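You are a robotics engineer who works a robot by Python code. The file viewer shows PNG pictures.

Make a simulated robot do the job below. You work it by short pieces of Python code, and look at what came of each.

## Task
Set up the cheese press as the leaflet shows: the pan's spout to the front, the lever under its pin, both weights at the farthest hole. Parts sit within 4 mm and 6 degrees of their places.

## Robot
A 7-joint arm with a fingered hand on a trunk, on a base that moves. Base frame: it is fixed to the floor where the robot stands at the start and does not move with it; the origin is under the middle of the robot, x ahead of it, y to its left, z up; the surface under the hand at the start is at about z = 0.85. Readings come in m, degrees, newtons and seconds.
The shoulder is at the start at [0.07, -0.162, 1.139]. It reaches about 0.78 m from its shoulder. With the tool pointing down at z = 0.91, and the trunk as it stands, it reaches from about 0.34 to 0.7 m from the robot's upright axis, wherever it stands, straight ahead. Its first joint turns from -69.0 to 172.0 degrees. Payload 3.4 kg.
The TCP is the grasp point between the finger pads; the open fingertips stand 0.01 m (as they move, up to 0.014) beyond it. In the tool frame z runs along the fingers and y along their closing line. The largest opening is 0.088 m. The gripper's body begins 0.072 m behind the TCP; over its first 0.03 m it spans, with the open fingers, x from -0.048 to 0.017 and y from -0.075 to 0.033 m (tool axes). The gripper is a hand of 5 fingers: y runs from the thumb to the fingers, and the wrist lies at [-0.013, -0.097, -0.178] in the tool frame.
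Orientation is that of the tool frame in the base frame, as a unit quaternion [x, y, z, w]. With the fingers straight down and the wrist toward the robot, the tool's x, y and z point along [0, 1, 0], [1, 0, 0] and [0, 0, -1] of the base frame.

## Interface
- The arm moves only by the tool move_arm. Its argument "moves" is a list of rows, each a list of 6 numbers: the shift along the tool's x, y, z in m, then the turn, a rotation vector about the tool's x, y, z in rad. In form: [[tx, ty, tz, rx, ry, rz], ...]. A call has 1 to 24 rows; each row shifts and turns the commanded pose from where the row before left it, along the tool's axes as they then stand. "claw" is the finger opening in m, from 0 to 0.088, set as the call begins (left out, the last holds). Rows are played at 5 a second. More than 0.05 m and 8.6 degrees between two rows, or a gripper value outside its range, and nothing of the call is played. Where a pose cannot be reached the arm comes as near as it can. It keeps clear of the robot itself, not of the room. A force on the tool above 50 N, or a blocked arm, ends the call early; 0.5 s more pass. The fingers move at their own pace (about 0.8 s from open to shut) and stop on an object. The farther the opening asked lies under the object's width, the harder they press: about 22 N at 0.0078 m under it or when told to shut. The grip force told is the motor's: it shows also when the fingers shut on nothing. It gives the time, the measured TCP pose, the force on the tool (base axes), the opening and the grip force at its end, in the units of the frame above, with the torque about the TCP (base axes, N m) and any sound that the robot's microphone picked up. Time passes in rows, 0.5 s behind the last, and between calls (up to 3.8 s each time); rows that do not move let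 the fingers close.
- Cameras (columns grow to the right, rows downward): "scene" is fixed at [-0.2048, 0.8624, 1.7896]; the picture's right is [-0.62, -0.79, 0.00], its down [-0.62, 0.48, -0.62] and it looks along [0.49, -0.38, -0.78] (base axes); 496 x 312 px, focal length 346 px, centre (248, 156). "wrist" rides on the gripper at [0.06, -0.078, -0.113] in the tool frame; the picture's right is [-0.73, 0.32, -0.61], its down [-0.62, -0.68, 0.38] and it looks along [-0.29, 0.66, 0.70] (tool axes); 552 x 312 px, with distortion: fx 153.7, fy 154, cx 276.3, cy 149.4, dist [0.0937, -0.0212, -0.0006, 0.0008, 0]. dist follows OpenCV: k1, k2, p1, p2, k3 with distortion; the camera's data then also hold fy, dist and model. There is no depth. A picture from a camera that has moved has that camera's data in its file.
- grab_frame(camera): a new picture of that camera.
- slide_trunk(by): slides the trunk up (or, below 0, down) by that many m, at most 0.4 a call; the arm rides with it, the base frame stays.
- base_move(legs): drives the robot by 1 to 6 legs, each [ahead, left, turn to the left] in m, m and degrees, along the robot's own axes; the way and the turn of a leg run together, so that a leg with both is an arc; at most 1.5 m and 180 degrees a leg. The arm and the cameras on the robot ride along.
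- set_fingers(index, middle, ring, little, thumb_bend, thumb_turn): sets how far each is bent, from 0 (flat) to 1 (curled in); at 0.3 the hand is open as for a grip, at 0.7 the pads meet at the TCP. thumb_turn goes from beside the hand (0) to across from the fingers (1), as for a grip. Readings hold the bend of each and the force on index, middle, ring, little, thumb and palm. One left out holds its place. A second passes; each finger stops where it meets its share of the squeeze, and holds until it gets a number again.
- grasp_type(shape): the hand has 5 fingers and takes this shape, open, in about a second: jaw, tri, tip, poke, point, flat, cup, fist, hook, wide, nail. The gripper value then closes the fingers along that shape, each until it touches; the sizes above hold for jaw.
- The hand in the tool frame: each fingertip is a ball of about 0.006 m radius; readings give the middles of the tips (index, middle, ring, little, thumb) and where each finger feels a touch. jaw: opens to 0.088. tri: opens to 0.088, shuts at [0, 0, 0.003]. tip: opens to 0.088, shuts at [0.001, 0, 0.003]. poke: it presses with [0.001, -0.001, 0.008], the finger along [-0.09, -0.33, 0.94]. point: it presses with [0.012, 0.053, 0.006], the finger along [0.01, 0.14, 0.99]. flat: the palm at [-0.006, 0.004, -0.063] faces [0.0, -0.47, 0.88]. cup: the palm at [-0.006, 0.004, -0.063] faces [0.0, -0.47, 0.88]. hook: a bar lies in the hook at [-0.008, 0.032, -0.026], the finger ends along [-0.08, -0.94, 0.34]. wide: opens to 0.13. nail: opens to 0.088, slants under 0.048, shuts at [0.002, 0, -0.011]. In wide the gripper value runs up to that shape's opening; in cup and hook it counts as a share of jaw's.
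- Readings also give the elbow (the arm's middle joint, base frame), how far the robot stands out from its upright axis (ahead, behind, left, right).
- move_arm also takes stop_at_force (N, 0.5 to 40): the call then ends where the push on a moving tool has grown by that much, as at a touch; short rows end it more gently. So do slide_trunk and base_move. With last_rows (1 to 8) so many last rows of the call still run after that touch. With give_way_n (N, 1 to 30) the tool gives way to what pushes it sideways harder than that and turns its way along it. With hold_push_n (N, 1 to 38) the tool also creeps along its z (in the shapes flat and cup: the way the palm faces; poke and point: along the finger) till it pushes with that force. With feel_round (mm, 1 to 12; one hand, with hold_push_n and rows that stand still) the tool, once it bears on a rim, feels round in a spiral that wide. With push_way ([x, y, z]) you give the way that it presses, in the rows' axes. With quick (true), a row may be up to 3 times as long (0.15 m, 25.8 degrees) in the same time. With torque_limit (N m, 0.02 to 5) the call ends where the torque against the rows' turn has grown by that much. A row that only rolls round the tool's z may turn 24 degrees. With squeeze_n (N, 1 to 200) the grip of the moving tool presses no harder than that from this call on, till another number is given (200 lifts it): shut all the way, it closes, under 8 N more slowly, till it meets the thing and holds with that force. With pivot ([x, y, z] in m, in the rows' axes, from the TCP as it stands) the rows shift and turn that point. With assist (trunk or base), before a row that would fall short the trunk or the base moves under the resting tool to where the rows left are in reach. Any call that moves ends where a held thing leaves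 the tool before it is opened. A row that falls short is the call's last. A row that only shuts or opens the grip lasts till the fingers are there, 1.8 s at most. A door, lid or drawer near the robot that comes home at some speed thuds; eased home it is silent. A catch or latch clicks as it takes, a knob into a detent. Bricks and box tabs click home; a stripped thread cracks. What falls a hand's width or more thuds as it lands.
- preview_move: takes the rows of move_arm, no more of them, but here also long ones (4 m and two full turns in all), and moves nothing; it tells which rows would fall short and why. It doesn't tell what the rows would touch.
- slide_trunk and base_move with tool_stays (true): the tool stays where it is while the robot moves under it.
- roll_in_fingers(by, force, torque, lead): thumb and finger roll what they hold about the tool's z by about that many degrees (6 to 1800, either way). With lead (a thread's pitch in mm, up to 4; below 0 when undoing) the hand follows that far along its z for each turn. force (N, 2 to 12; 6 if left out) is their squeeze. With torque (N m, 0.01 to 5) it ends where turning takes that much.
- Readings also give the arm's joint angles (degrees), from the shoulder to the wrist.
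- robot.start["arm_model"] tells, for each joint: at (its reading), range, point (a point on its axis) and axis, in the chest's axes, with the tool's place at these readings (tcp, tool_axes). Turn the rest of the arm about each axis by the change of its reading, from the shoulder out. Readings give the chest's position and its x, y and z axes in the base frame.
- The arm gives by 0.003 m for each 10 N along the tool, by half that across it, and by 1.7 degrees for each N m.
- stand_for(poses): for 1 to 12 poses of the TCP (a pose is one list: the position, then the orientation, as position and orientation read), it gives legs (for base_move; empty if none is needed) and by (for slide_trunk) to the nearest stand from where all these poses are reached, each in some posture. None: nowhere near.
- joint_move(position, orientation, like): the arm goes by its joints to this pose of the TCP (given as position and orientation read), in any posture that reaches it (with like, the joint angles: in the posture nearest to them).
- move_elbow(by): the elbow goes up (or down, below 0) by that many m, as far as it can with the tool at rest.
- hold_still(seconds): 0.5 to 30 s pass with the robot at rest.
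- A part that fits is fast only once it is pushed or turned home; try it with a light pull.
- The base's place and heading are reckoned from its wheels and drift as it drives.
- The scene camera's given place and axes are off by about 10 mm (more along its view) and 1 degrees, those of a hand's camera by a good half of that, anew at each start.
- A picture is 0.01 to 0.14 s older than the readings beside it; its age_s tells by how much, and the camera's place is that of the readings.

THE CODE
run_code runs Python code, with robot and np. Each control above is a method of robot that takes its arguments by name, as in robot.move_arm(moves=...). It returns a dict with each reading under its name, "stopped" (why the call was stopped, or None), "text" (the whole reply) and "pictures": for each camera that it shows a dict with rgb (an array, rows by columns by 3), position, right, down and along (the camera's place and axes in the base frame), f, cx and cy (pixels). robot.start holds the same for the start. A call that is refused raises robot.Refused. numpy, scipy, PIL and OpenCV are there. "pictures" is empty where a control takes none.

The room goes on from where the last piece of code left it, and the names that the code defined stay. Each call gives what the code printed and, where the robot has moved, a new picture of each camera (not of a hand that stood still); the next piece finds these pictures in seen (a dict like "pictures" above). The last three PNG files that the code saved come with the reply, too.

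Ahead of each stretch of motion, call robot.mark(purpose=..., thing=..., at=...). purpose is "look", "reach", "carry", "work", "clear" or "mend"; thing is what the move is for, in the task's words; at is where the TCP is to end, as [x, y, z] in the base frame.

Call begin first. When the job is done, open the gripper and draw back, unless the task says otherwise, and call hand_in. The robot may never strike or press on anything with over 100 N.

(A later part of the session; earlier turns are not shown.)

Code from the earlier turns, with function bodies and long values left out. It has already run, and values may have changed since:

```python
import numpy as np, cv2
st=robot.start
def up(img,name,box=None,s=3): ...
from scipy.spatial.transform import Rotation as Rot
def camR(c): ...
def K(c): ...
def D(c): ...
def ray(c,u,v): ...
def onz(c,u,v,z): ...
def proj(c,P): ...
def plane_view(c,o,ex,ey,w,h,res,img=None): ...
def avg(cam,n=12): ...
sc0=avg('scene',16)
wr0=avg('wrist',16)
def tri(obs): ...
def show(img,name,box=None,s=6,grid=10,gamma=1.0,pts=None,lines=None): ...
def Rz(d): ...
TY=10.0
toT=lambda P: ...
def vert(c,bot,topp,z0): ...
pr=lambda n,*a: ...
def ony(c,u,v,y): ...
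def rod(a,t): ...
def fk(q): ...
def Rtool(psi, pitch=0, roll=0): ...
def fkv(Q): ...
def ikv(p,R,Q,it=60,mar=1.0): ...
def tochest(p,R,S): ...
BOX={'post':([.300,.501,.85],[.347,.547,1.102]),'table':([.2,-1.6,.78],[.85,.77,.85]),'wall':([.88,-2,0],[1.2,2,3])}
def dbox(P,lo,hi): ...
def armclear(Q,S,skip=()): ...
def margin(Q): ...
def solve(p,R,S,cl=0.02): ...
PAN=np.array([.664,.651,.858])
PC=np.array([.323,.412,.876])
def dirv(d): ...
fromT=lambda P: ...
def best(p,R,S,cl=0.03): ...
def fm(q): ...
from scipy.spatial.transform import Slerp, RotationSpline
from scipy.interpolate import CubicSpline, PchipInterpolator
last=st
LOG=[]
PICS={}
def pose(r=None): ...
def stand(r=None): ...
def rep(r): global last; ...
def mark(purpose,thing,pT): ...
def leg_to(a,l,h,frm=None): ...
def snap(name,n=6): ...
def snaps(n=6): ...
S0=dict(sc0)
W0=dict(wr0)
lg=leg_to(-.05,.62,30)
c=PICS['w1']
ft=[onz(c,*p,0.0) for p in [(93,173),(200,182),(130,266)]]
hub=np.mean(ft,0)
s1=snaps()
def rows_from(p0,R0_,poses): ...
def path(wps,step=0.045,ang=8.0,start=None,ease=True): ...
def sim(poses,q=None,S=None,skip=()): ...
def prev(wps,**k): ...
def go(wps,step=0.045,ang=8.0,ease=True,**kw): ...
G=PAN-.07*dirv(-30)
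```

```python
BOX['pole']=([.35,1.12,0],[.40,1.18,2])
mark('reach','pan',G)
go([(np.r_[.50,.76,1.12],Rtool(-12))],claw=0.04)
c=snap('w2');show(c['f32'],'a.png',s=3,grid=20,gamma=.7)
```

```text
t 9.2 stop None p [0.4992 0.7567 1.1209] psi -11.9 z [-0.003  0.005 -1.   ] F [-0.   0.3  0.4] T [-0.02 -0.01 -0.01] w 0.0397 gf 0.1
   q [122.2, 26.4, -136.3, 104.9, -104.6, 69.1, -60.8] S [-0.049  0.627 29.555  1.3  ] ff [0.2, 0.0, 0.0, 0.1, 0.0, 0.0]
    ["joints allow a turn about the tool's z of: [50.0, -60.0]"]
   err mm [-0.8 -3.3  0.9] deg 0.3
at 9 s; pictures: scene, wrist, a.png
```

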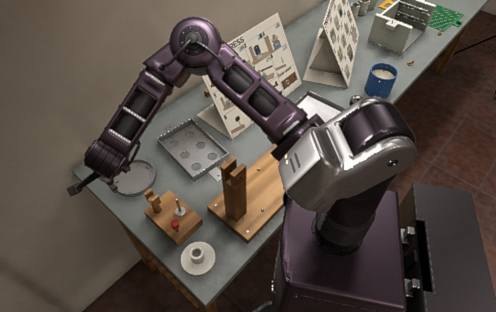

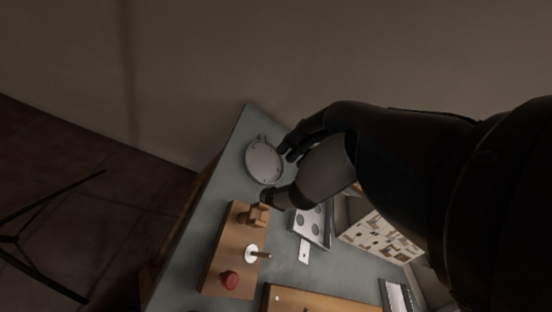

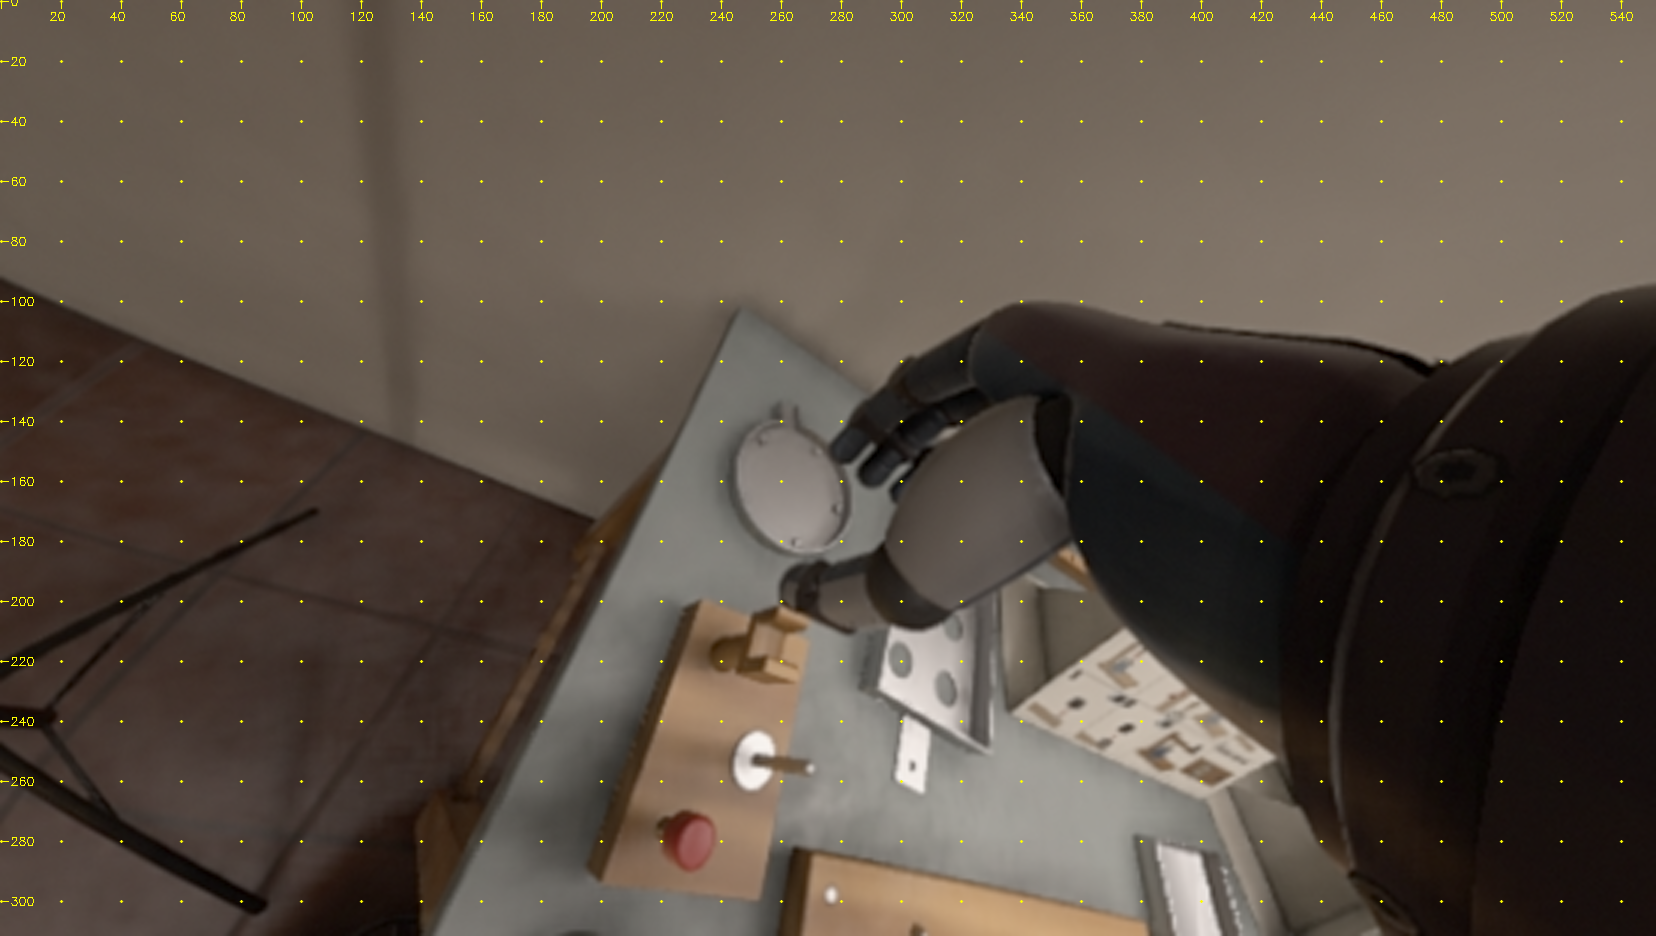

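```python
c=PICS['w2']
print('pan',onz(c,263.3,161.5,.862),'lever',onz(c,351,183,.87),onz(c,362,192,.87),'screw',onz(c,276.5,297.8,.87))
G=np.array([.670,.648,.862])-.07*dirv(-30)
go([(G+[-.012,.008,.075],Rtool(-30))])
c=snap('w3');show(c['f32'],'a.png',s=3,grid=20,gamma=.7);show(c['f32'],'b.png',(200,70,380,230),s=8,gamma=.7)
```

```text
pan [0.67793157 0.64565149 0.862     ] lever [0.79824234 0.18027971 0.87      ] [0.78724202 0.09626383 0.87      ] screw [0.38870424 0.53753724 0.87      ]
t 10.8 stop None p [0.5966 0.6936 0.9385] psi -30.2 z [ 0.003 -0.003 -1.   ] F [ 0.2 -0.3  0. ] T [-0.   -0.02 -0.02] w 0.0397 gf 0.0
   q [89.6, 29.2, -128.8, 72.0, -117.5, 65.7, -60.1] S [-0.05   0.626 29.555  1.288] ff [0.1, 0.0, 0.0, 0.0, 0.1, 0.0]
    ["joints allow a turn about the tool's z of: [40.0, -70.0]"]
   err mm [-0.8  2.6  1.5] deg 0.3
at 11 s; pictures: scene, wrist, a.png, b.png
```

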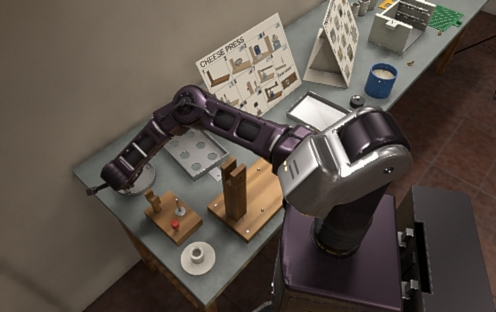

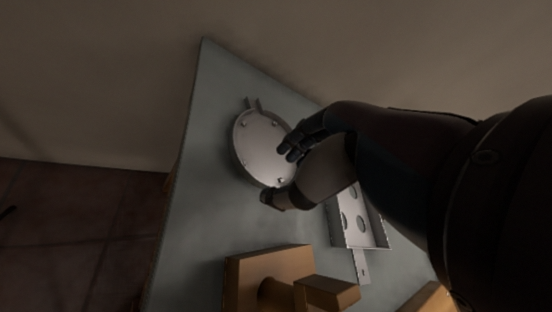

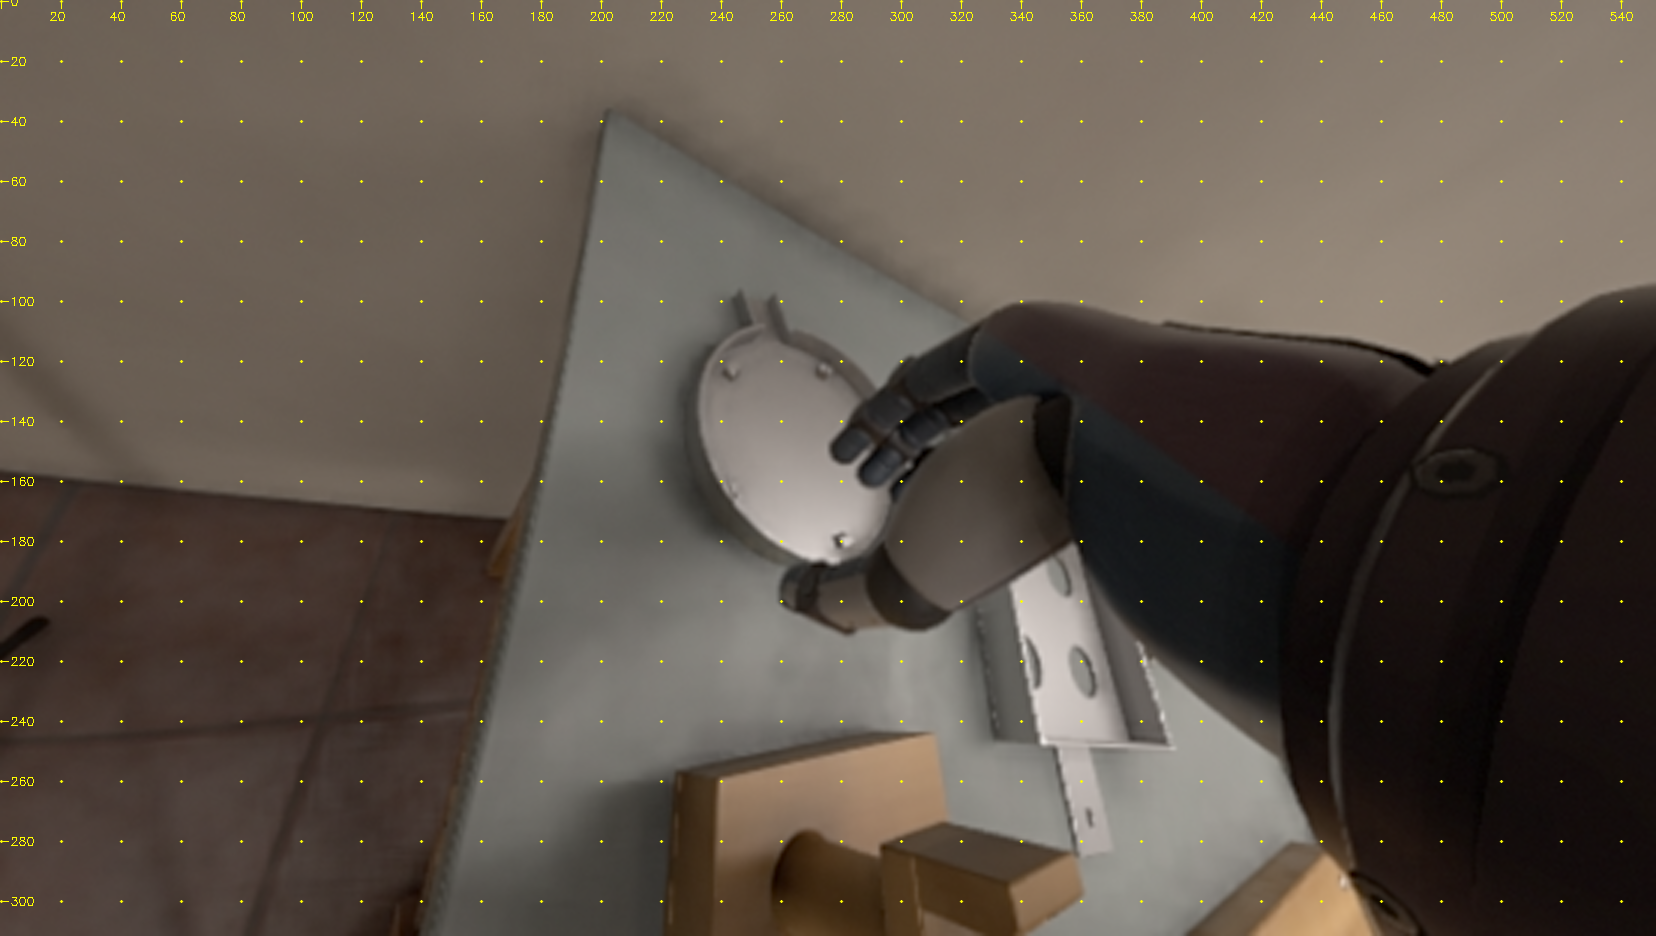

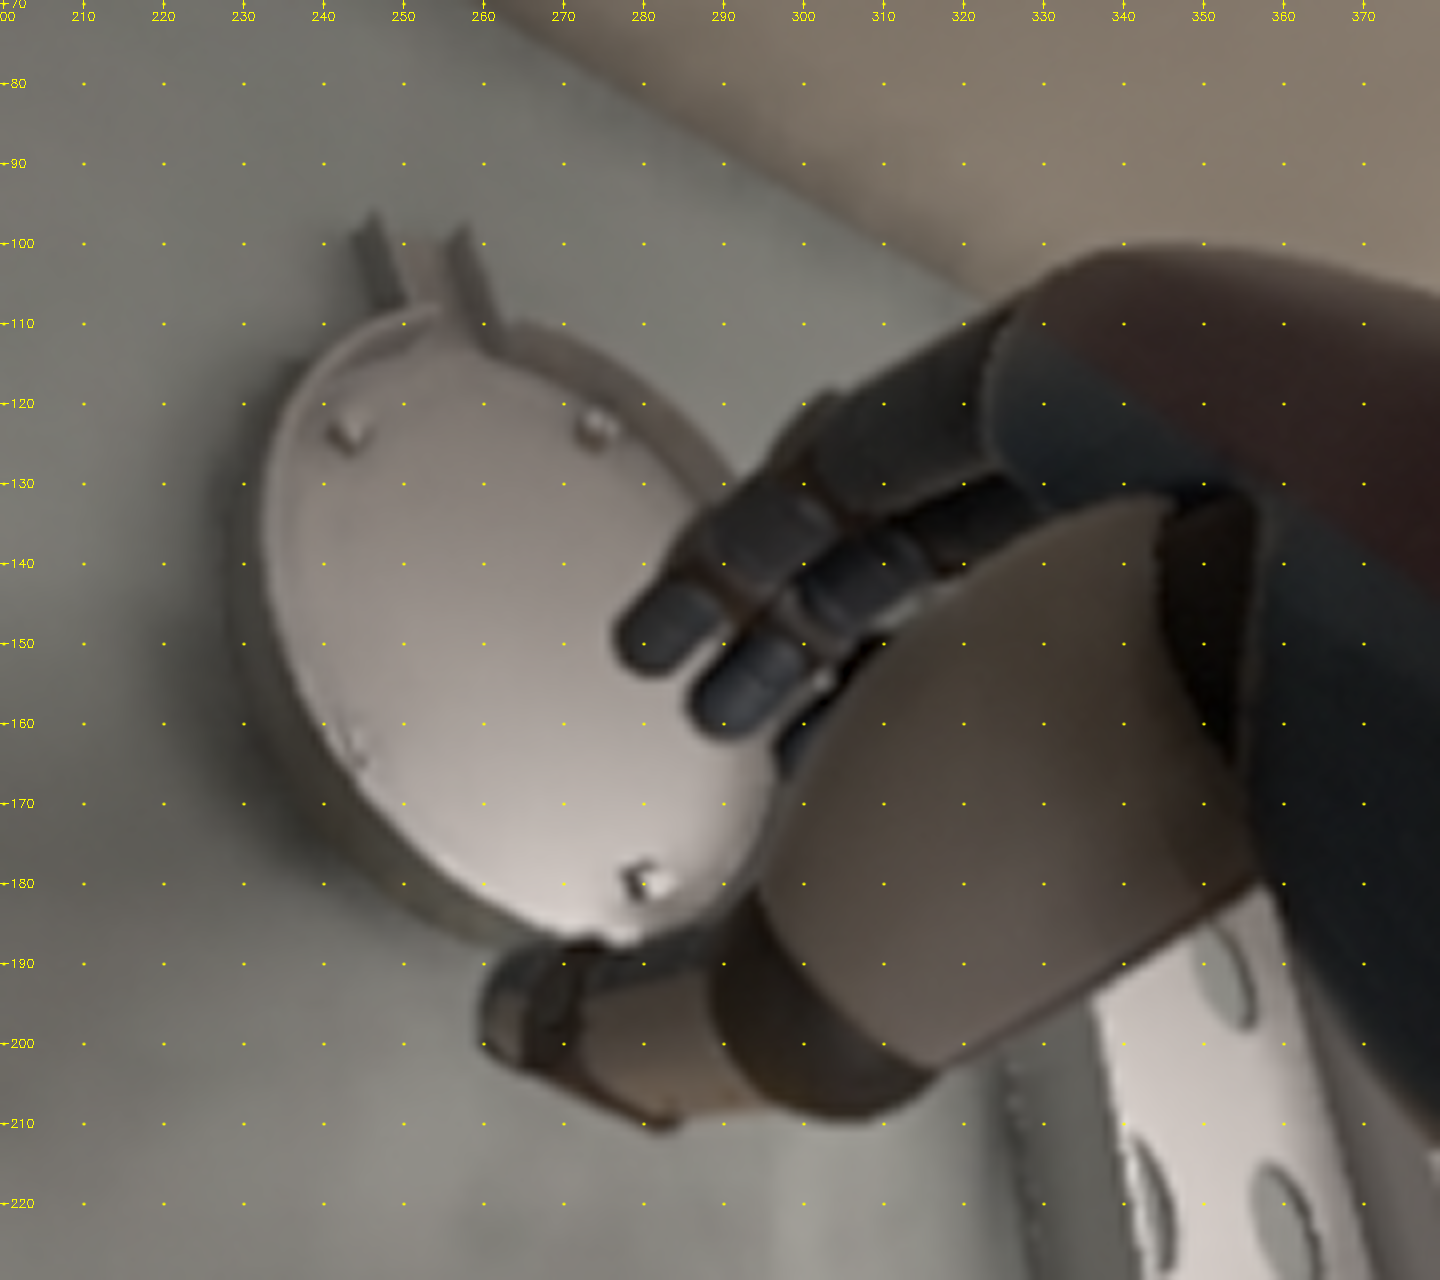

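```python
p_,R_=pose(st);w_=st['pictures']['wrist']
MP=R_.T@(toT(w_['position'])-p_);MR=R_.T@Rz(-TY)@camR(w_);print(MP,MR.T)
def cam2tool(c):
    U,_,Vt=np.linalg.svd(camR(c)@MR.T);R=U@Vt;return np.array(c['position'])-R@MP,R
for k,c in PICS.items():
    p,R=cam2tool(c);print(k,((p-c['tcp'])*1000).round(1),np.degrees(Rot.from_matrix(R.T@c['Rt']).as_rotvec()).round(2),c['age_s'])
for i in range(3):
    g=robot.grab_frame(camera='wrist');print(g['text'],g['taken'],toT(g['pictures']['wrist']['position']),g['pictures']['wrist']['along'])
c=PICS['w3'];print(c['position'],c['tips'])
p,R=cam2tool(c);print(proj(c,p+c['tips']@R.T))
show(c['f32'],'a.png',(250,125,320,215),s=14,gamma=.55,grid=5,pts=proj(c,p+c['tips']@R.T))
c=PICS['w1'];p,R=cam2tool(c);print(proj(c,p+c['tips']@R.T))
show(c['f32'],'b.png',(235,115,325,245),s=10,gamma=.55,grid=5,pts=proj(c,p+c['tips']@R.T))
show(PICS['w2']['f32'],'c.png',(190,90,350,305),s=7,gamma=.7)
```

```text
[ 0.0588     -0.0781185  -0.11247946] [[-0.7261      0.32028019 -0.60840846]
 [-0.6229     -0.6811141   0.38482831]
 [-0.2912      0.65846597  0.69404008]]
w0 [ 0. -0.  0.] [0. 0. 0.] 0.049
w1 [ 0.1 -0.6 -0.7] [-0.14 -0.11 -0.04] 0.027
w2 [ 2.6 -0.1 -0.6] [-0.15 -0.04  0.15] 0.053
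w3 [ 1.8 -0.5 -0.3] [-0.25 -0.15  0.11] 0.045
taken  [0.56018066 0.78302151 1.0508    ] [ 0.5188 -0.4984 -0.6946]
taken  [0.56018066 0.78302151 1.0508    ] [ 0.5188 -0.4984 -0.6946]
taken  [0.56018066 0.78302151 1.0508    ] [ 0.5188 -0.4984 -0.6946]
[0.56018066 0.78302151 1.0508    ] [[ 0.0053  0.0266  0.0032]
 [-0.009   0.0265  0.0022]
 [-0.0228  0.0264  0.0001]
 [-0.0359  0.0283 -0.0105]
 [ 0.     -0.0265  0.0025]]
[[278.15678555 155.49342933]
 [288.14985116 163.25157174]
 [298.18627876 170.1910898 ]
 [313.819774   173.12490478]
 [263.56699503 203.7719151 ]]
[[285.56806275 141.79637724]
 [293.56823776 149.39935211]
 [302.95222397 154.84557255]
 [320.30165736 158.12415596]
 [252.26572125 233.40442968]]
at 11 s; pictures: a.png, b.png, c.png
```

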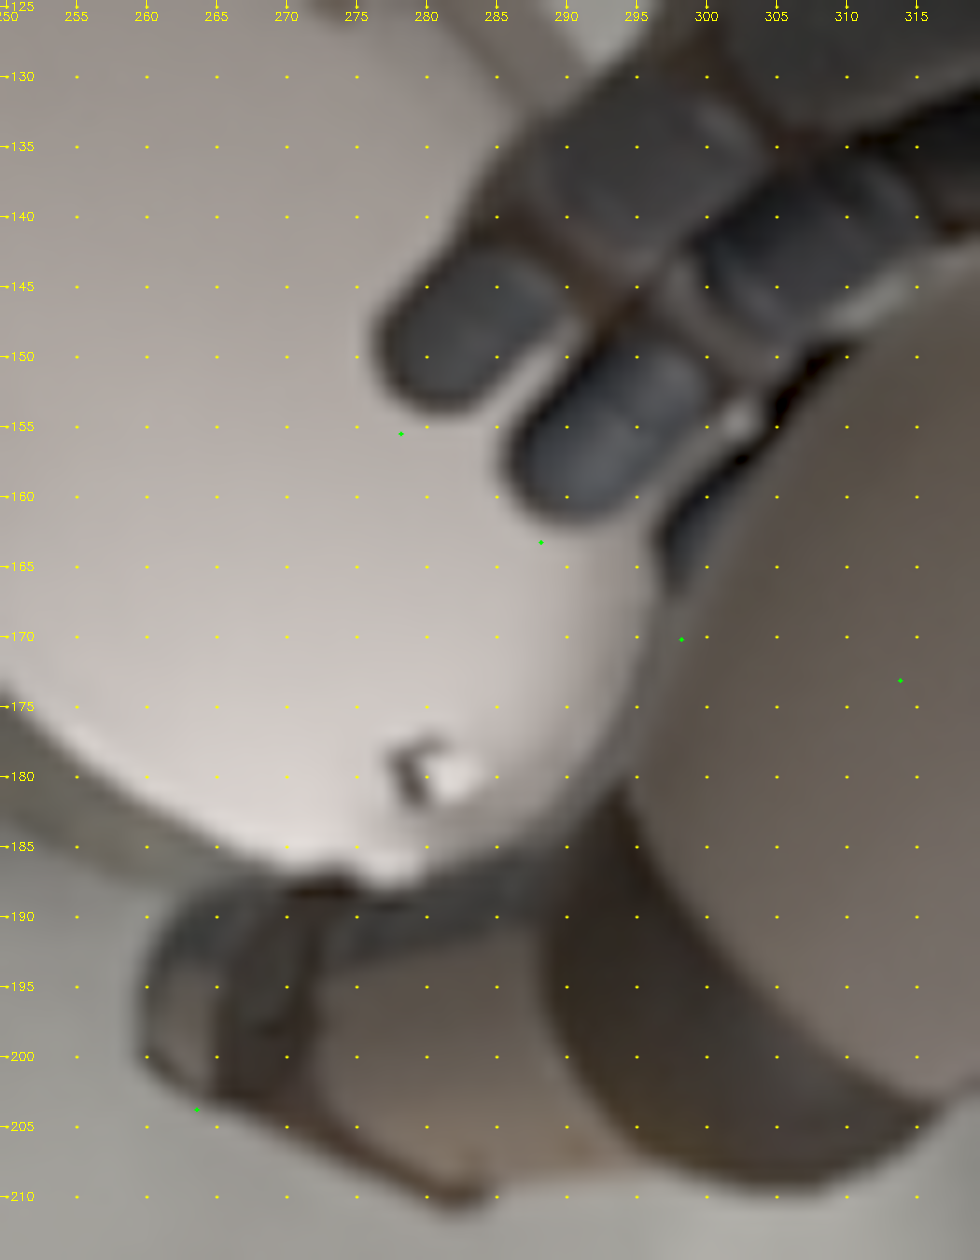

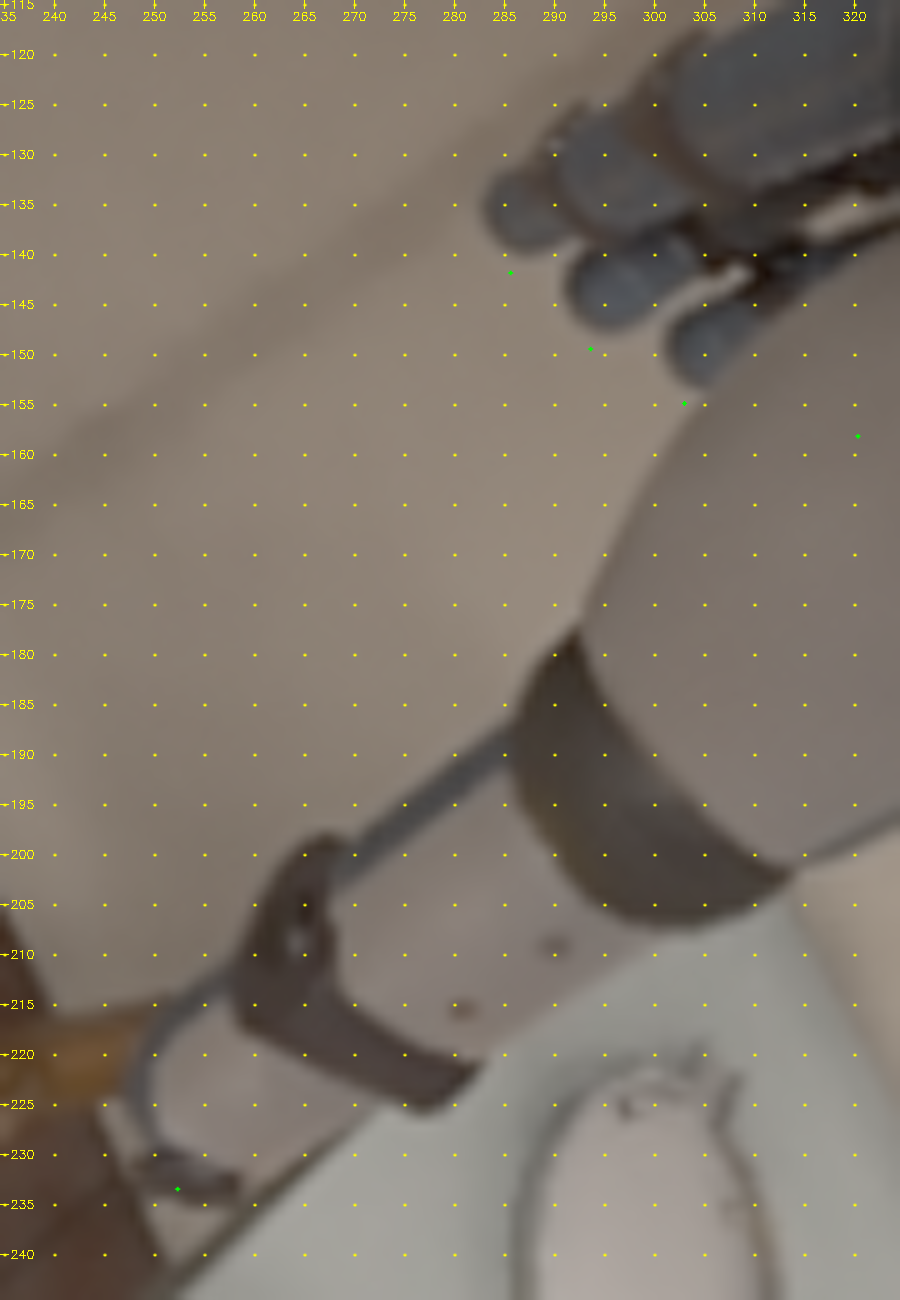

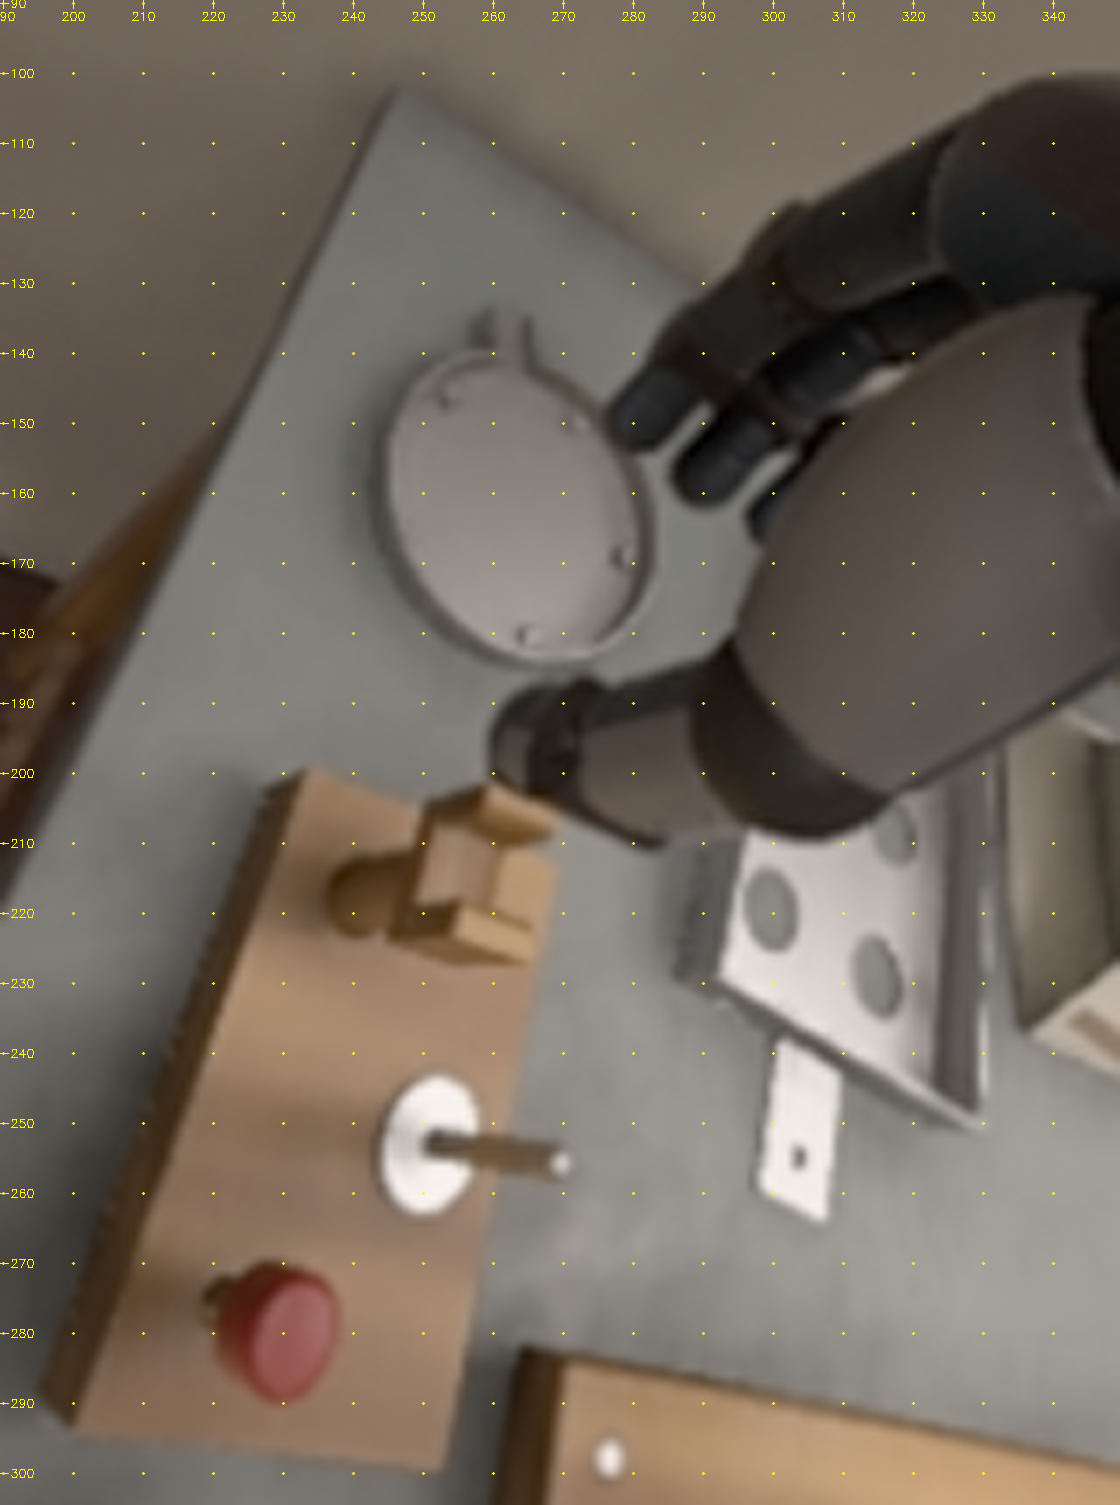

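```python
p_,R_=pose(last);w_=last['pictures']['wrist']
print(R_.T@(toT(w_['position'])-p_),(R_.T@Rz(-TY)@camR(w_)).T, last['position'],last['orientation'],toT(w_['position']))
print(seen['wrist']['position'],PICS['w3']['position'])
show(PICS['w3']['f32'],'a.png',(210,170,470,312),s=6,gamma=.7)
show(PICS['w1']['f32'],'b.png',(195,195,365,312),s=9,gamma=.7)
show(PICS['w2']['f32'],'c.png',(270,170,440,312),s=8,gamma=.7)
```

```text
Traceback (most recent call last):
  File "code13", line 2, in <module>
    p_,R_=pose(last);w_=last['pictures']['wrist']
                        ~~~~~~~~~~~~~~~~^^^^^^^^^
KeyError: 'wrist'
at 11 s; pictures: none, as the robot has not moved
```

```python
print(last['pictures'].keys(),toT(seen['wrist']['position']),PICS['w3']['position'],robot.grab_frame(camera='wrist'))if 0 else print(toT(seen['wrist']['position']),PICS['w3']['position'])
show(PICS['w3']['f32'],'a.png',(210,170,470,312),s=6,gamma=.7)
show(PICS['w1']['f32'],'b.png',(195,195,365,312),s=9,gamma=.7)
show(PICS['w2']['f32'],'c.png',(270,170,440,312),s=8,gamma=.7)
```

```text
[0.56018066 0.78302151 1.0508    ] [0.56018066 0.78302151 1.0508    ]
at 11 s; pictures: a.png, b.png, c.png
```

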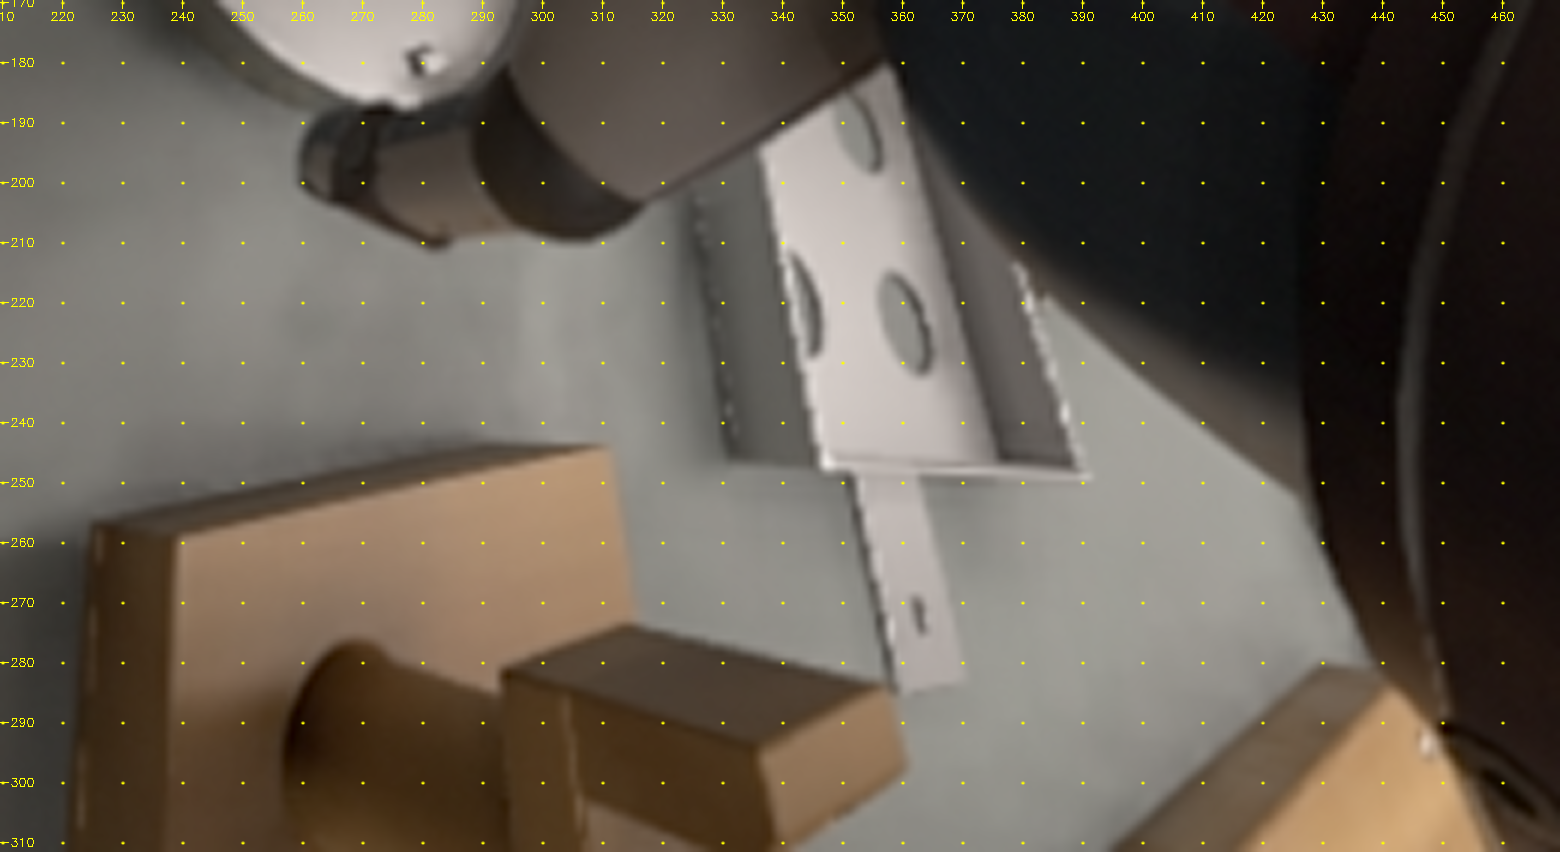

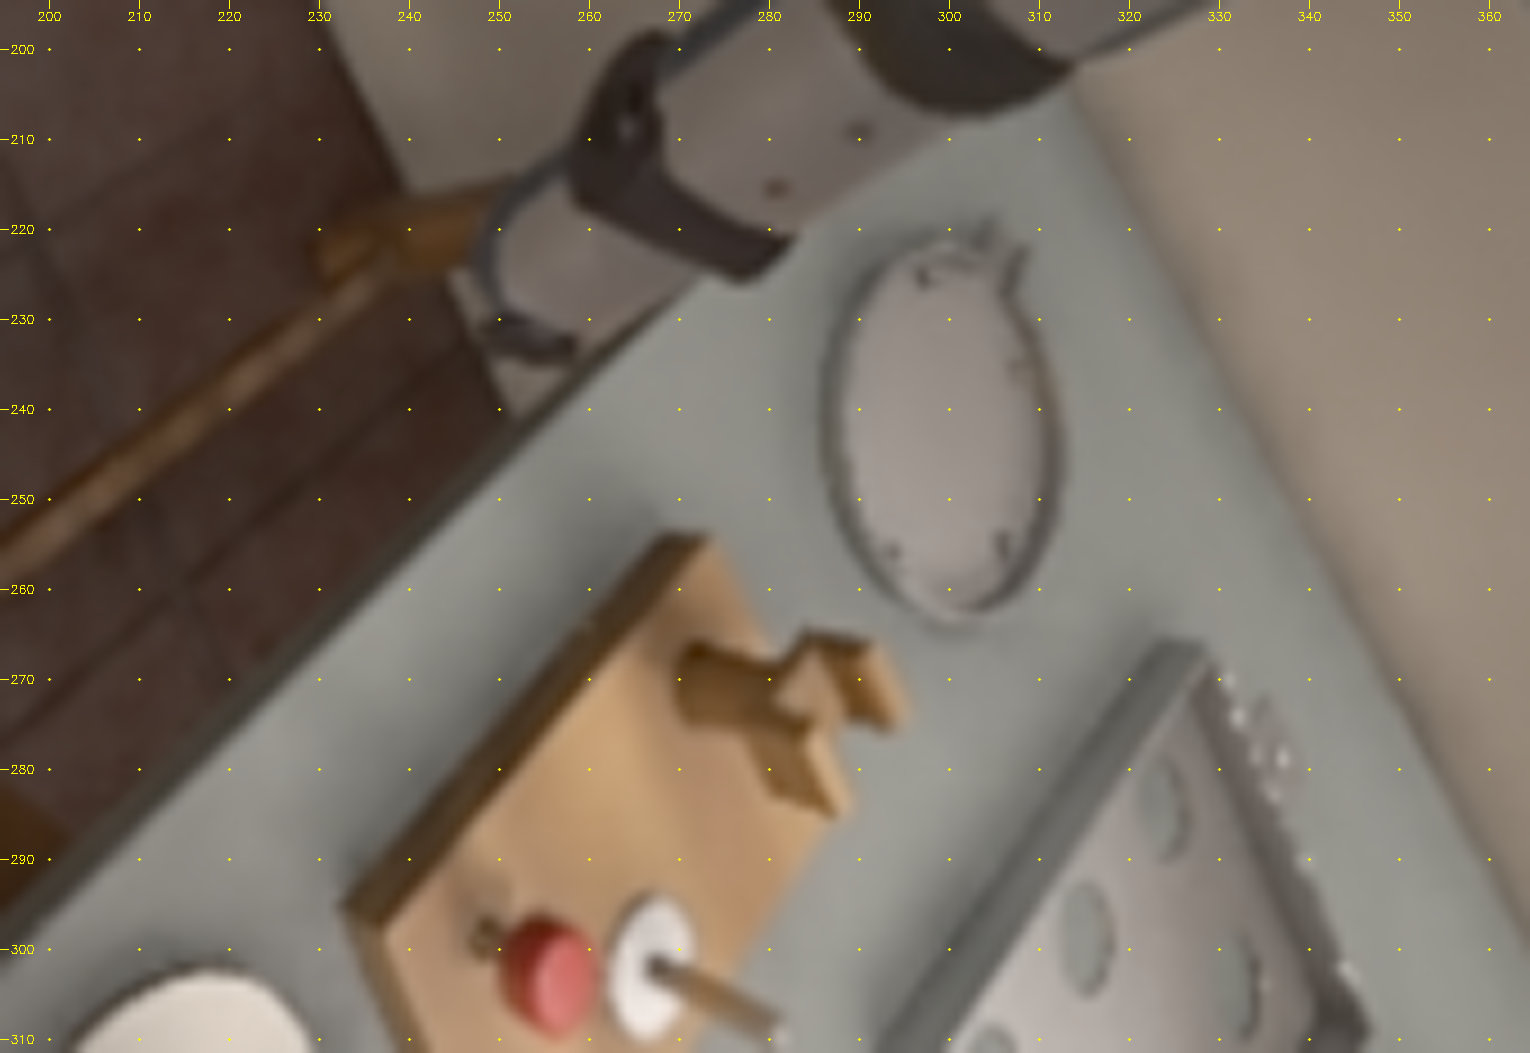

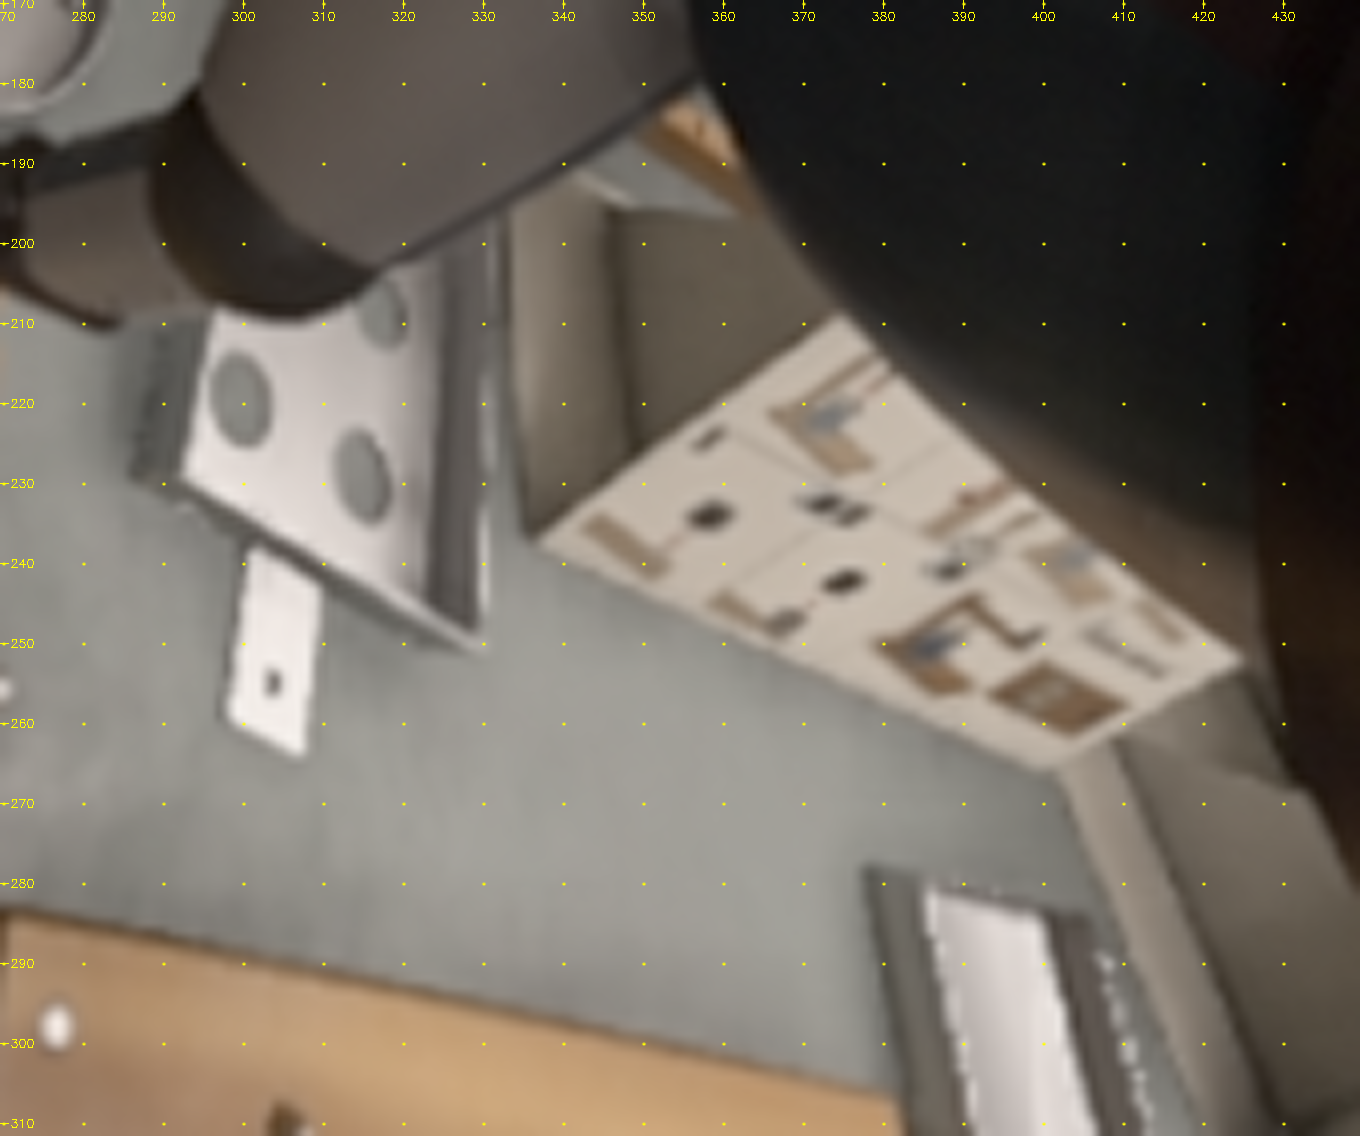

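```python
from scipy.optimize import least_squares
OBS={}
def ob(n,**k):
    OBS.setdefault(n,{}).update(k)
ob('BLt',w1=(273.2,254.2),w2=(233.3,199.5),w3=(239,259.3),s=(143,210.7));ob('BLb',w1=(268,254),w2=(227.5,202.5),w3=(225,256.7))
ob('FLt',w1=(236.8,298.2),w2=(200.3,293.5),s=(176.3,240.8));ob('FLb',w1=(232,295),w2=(195.2,289.5),s=(177.8,246.3))
ob('BRt',w2=(269.7,213.3),w3=(311.3,244),s=(168.7,189.5));ob('FRt',w2=(252.8,299.7),s=(202,218.7))
ob('c1',w2=(270.3,283.5),w3=(440.5,283.3),s=(206.5,205.5));ob('c1b',w2=(264.3,282),w3=(430,280))
ob('s1',w2=(276.7,297.8),w3=(447.5,293.3),s=(215.3,204.5));ob('tabh',w2=(303.7,255),w3=(362.7,272),s=(217.8,175.1))
ob('trh',w2=(314.8,229.1),w3=(360.7,223.4),s=(211.8,155.9));ob('trc',w2=(330.3,251.3),w3=(391,249.2))
ob('tcor',w2=(246.8,102),w3=(202.5,36))
ob('pA',w1=(297.8,225),w2=(253.8,146),w3=(243.5,123.3));ob('pB',w2=(271.5,149.5),w3=(274,123));ob('pC',w2=(264.8,180.2),w3=(280.5,179.7))
ob('pegc',w1=(266.8,302.2),w2=(251,253),s=(179.8,211));ob('knob',w1=(257,303.7),w2=(231.7,281),s=(174.3,222.5));ob('pegt',w2=(269.8,255.6),s=(176.2,199))
ob('lf1',w2=(336,237.8),w0=(4.5,128.5),s=(231.5,138.6));ob('s4',w0=(14.8,292.5),s=(292.4,134))
TIP=[('w3',0,(281.2,149),.6),('w3',1,(290.6,156.8),.6),('w1',0,(287.2,135.7),.6),('w1',1,(295.6,143.2),.6),('w1',2,(305.3,149),.6),('w3',4,(266.5,195.5),2),('w1',4,(254.5,226),2.5)]
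MP=np.array([0.0592,-0.0781,-0.1127]);MR=Rot.from_rotvec(np.radians([-.13,-.07,.05])).as_matrix()@MR
STAND={'w0':0,'w1':1,'w2':1,'w3':1}
CAL=np.zeros(6);SCAL=np.zeros(6);SOFF={};PERT={};PTS={}
def mk(c,pos,R):
    d=dict(c);d['position']=pos;d['right'],d['down'],d['along']=R.T;return d
def wcam(name,cal=None,so=None,pert=None):
    c=PICS[name];cal=CAL if cal is None else cal;p,R=cam2tool(c)
    if pert is not None: p=p+pert[:3];R=Rot.from_rotvec(pert[3:]).as_matrix()@R
    if so is not None: Q=Rz(np.degrees(so[2]));p=Q@(p-[.3,.4,0])+[.3+so[0],.4+so[1],0];R=Q@R
    d=mk(c,p+R@(MP+cal[:3]),R@Rot.from_rotvec(cal[3:]).as_matrix()@MR);d['tcp'],d['Rt']=p,R;return d
def toolcam(cal=None):
    cal=CAL if cal is None else cal
    return mk(PICS['w0'],MP+cal[:3],Rot.from_rotvec(cal[3:]).as_matrix()@MR)
def scam(sc_=None,base=None):
    sc_=SCAL if sc_ is None else sc_
    U,_,Vt=np.linalg.svd(camR(S0));d=mk(S0 if base is None else base,S0['position']+sc_[:3],Rot.from_rotvec(sc_[3:]).as_matrix()@U@Vt);d['cx']=247.5;d['cy']=155.5;return d
def ba(ref=1,verbose=True,extra=None):
    global CAL,SCAL
    names=[n for n in OBS if len(OBS[n])>1];pics=sorted({k for n in names for k in OBS[n] if k!='s'});sts=sorted({STAND[k] for k in pics}-{ref})
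    X=[PTS[n] if n in PTS else tri([(scam() if k=='s' else wcam(k),*uv[:2]) for k,uv in OBS[n].items()])[0] for n in names]
    x0=np.r_[CAL,SCAL,np.zeros(6*len(pics)),np.ravel([SOFF.get(s,np.zeros(3)) for s in sts]),np.ravel(X)]
    by={k:[(i,OBS[n][k]) for i,n in enumerate(names) if k in OBS[n]] for k in pics+['s']}
    def un(x):
        i=12;pe=x[i:i+6*len(pics)].reshape(-1,6);i+=6*len(pics);so=x[i:i+3*len(sts)].reshape(-1,3);i+=3*len(sts)
        return x[:6],x[6:12],pe,dict(zip(sts,so)),x[i:].reshape(-1,3)
    def f(x,det=False):
        cal,s_,pe,so,X=un(x);r=[];dd={}
        for j,k in enumerate(pics+['s']):
            c=scam(s_) if k=='s' else wcam(k,cal,so.get(STAND[k]),pe[j])
            e=proj(c,X[[i for i,_ in by[k]]])-np.array([uv[:2] for _,uv in by[k]]);sg=np.array([uv[2] if len(uv)>2 else .45 for _,uv in by[k]])
            r.append((e/sg[:,None]).ravel());dd[k]=[(names[i],x_.round(1).tolist()) for (i,_),x_ in zip(by[k],e) if np.abs(x_).max()>.8]
        tc=toolcam(cal);e=np.array([(proj(tc,PICS[k]['tips'][i])[0]-uv) for k,i,uv,s in TIP]);dd['tips']=e.round(1).tolist()
        r.append((e/np.array([t[3] for t in TIP])[:,None]).ravel())
        r+= [cal[:3]/.004,cal[3:]/.008,s_[:3]/.012,s_[3:]/.015,(pe/np.array([.0005]*3+[.0015]*3)).ravel()]+[v/[.015,.015,.02] for v in so.values()]
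        if extra: r.append(extra(dict(zip(names,X))))
        return dd if det else np.concatenate(r)
    o=least_squares(f,x0,loss='soft_l1',f_scale=2,x_scale=.001,max_nfev=30)
    CAL,SCAL,pe,so,X=un(o.x);SOFF.update(so);PERT.update(zip(pics,pe));PTS.update(zip(names,X))
    sd=np.sqrt(np.diag(np.linalg.inv(o.jac.T@o.jac)))
    print('cost',o.cost,len(o.fun)-len(o.x),'cal mm',(CAL[:3]*1e3).round(1),(sd[:3]*1e3).round(1),'deg',np.degrees(CAL[3:]).round(2),np.degrees(sd[3:6]).round(2));print('scene',SCAL.round(4),{k:v.round(4) for k,v in so.items()})
    if verbose:
        print(f(o.x,True))
        for n in names: print(n,PTS[n].round(4),end='; ')
        print()
ba()
```

```text
cost 1666.2888613461791 63 cal mm [-0.7 -9.5  4.3] [0.8 2.  1.5] deg [-0.82  0.16  0.44] [0.29 0.16 0.3 ]
scene [-0.0017  0.0011  0.017   0.0025  0.0022 -0.0045] {0: array([-0.0076,  0.004 ,  0.0038])}
{'w0': [], 'w1': [], 'w2': [('BLt', [-0.8, 0.8]), ('BRt', [-1.2, 0.6]), ('c1', [51.3, -22.6]), ('c1b', [36.5, -58.7]), ('s1', [47.1, -21.2]), ('trc', [-0.9, 0.6]), ('pA', [0.5, 0.9]), ('pB', [-0.2, 0.9])], 'w3': [('c1', [-0.9, 23.3]), ('s1', [-1.0, 36.1]), ('tabh', [0.6, -0.8])], 's': [('FLt', [-0.3, 0.9]), ('c1', [-0.1, -37.5]), ('s1', [0.0, -33.6])], 'tips': [[-0.2, -0.1], [0.2, -0.3], [0.5, 0.3], [-0.1, 0.3], [-0.5, -0.2], [2.1, -1.5], [4.4, -4.8]]}
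BLt [0.528  0.7093 0.8847]; BLb [0.5286 0.7083 0.8503]; FLt [0.3807 0.7072 0.8764]; FLb [0.3809 0.7078 0.8443]; BRt [0.5261 0.6099 0.8862]; FRt [0.3782 0.6067 0.8784]; c1 [0.4563 0.5032 0.9574]; c1b [0.5023 0.597  0.9876]; s1 [0.4322 0.4895 0.9505]; tabh [0.4663 0.454  0.8537]; trh [0.539  0.4104 0.8571]; trc [0.4901 0.377  0.882 ]; tcor [0.8713 0.7592 0.8504]; pA [0.7207 0.6797 0.839 ]; pB [0.7223 0.6294 0.8658]; pC [0.6123 0.6315 0.8668]; pegc [0.444  0.6346 0.8837]; knob [0.4036 0.6829 0.9274]; pegt [0.4435 0.6357 0.9538]; lf1 [0.5422 0.3042 0.857 ]; s4 [0.38   0.1594 0.8832];
at 11 s; pictures: none, as the robot has not moved
```

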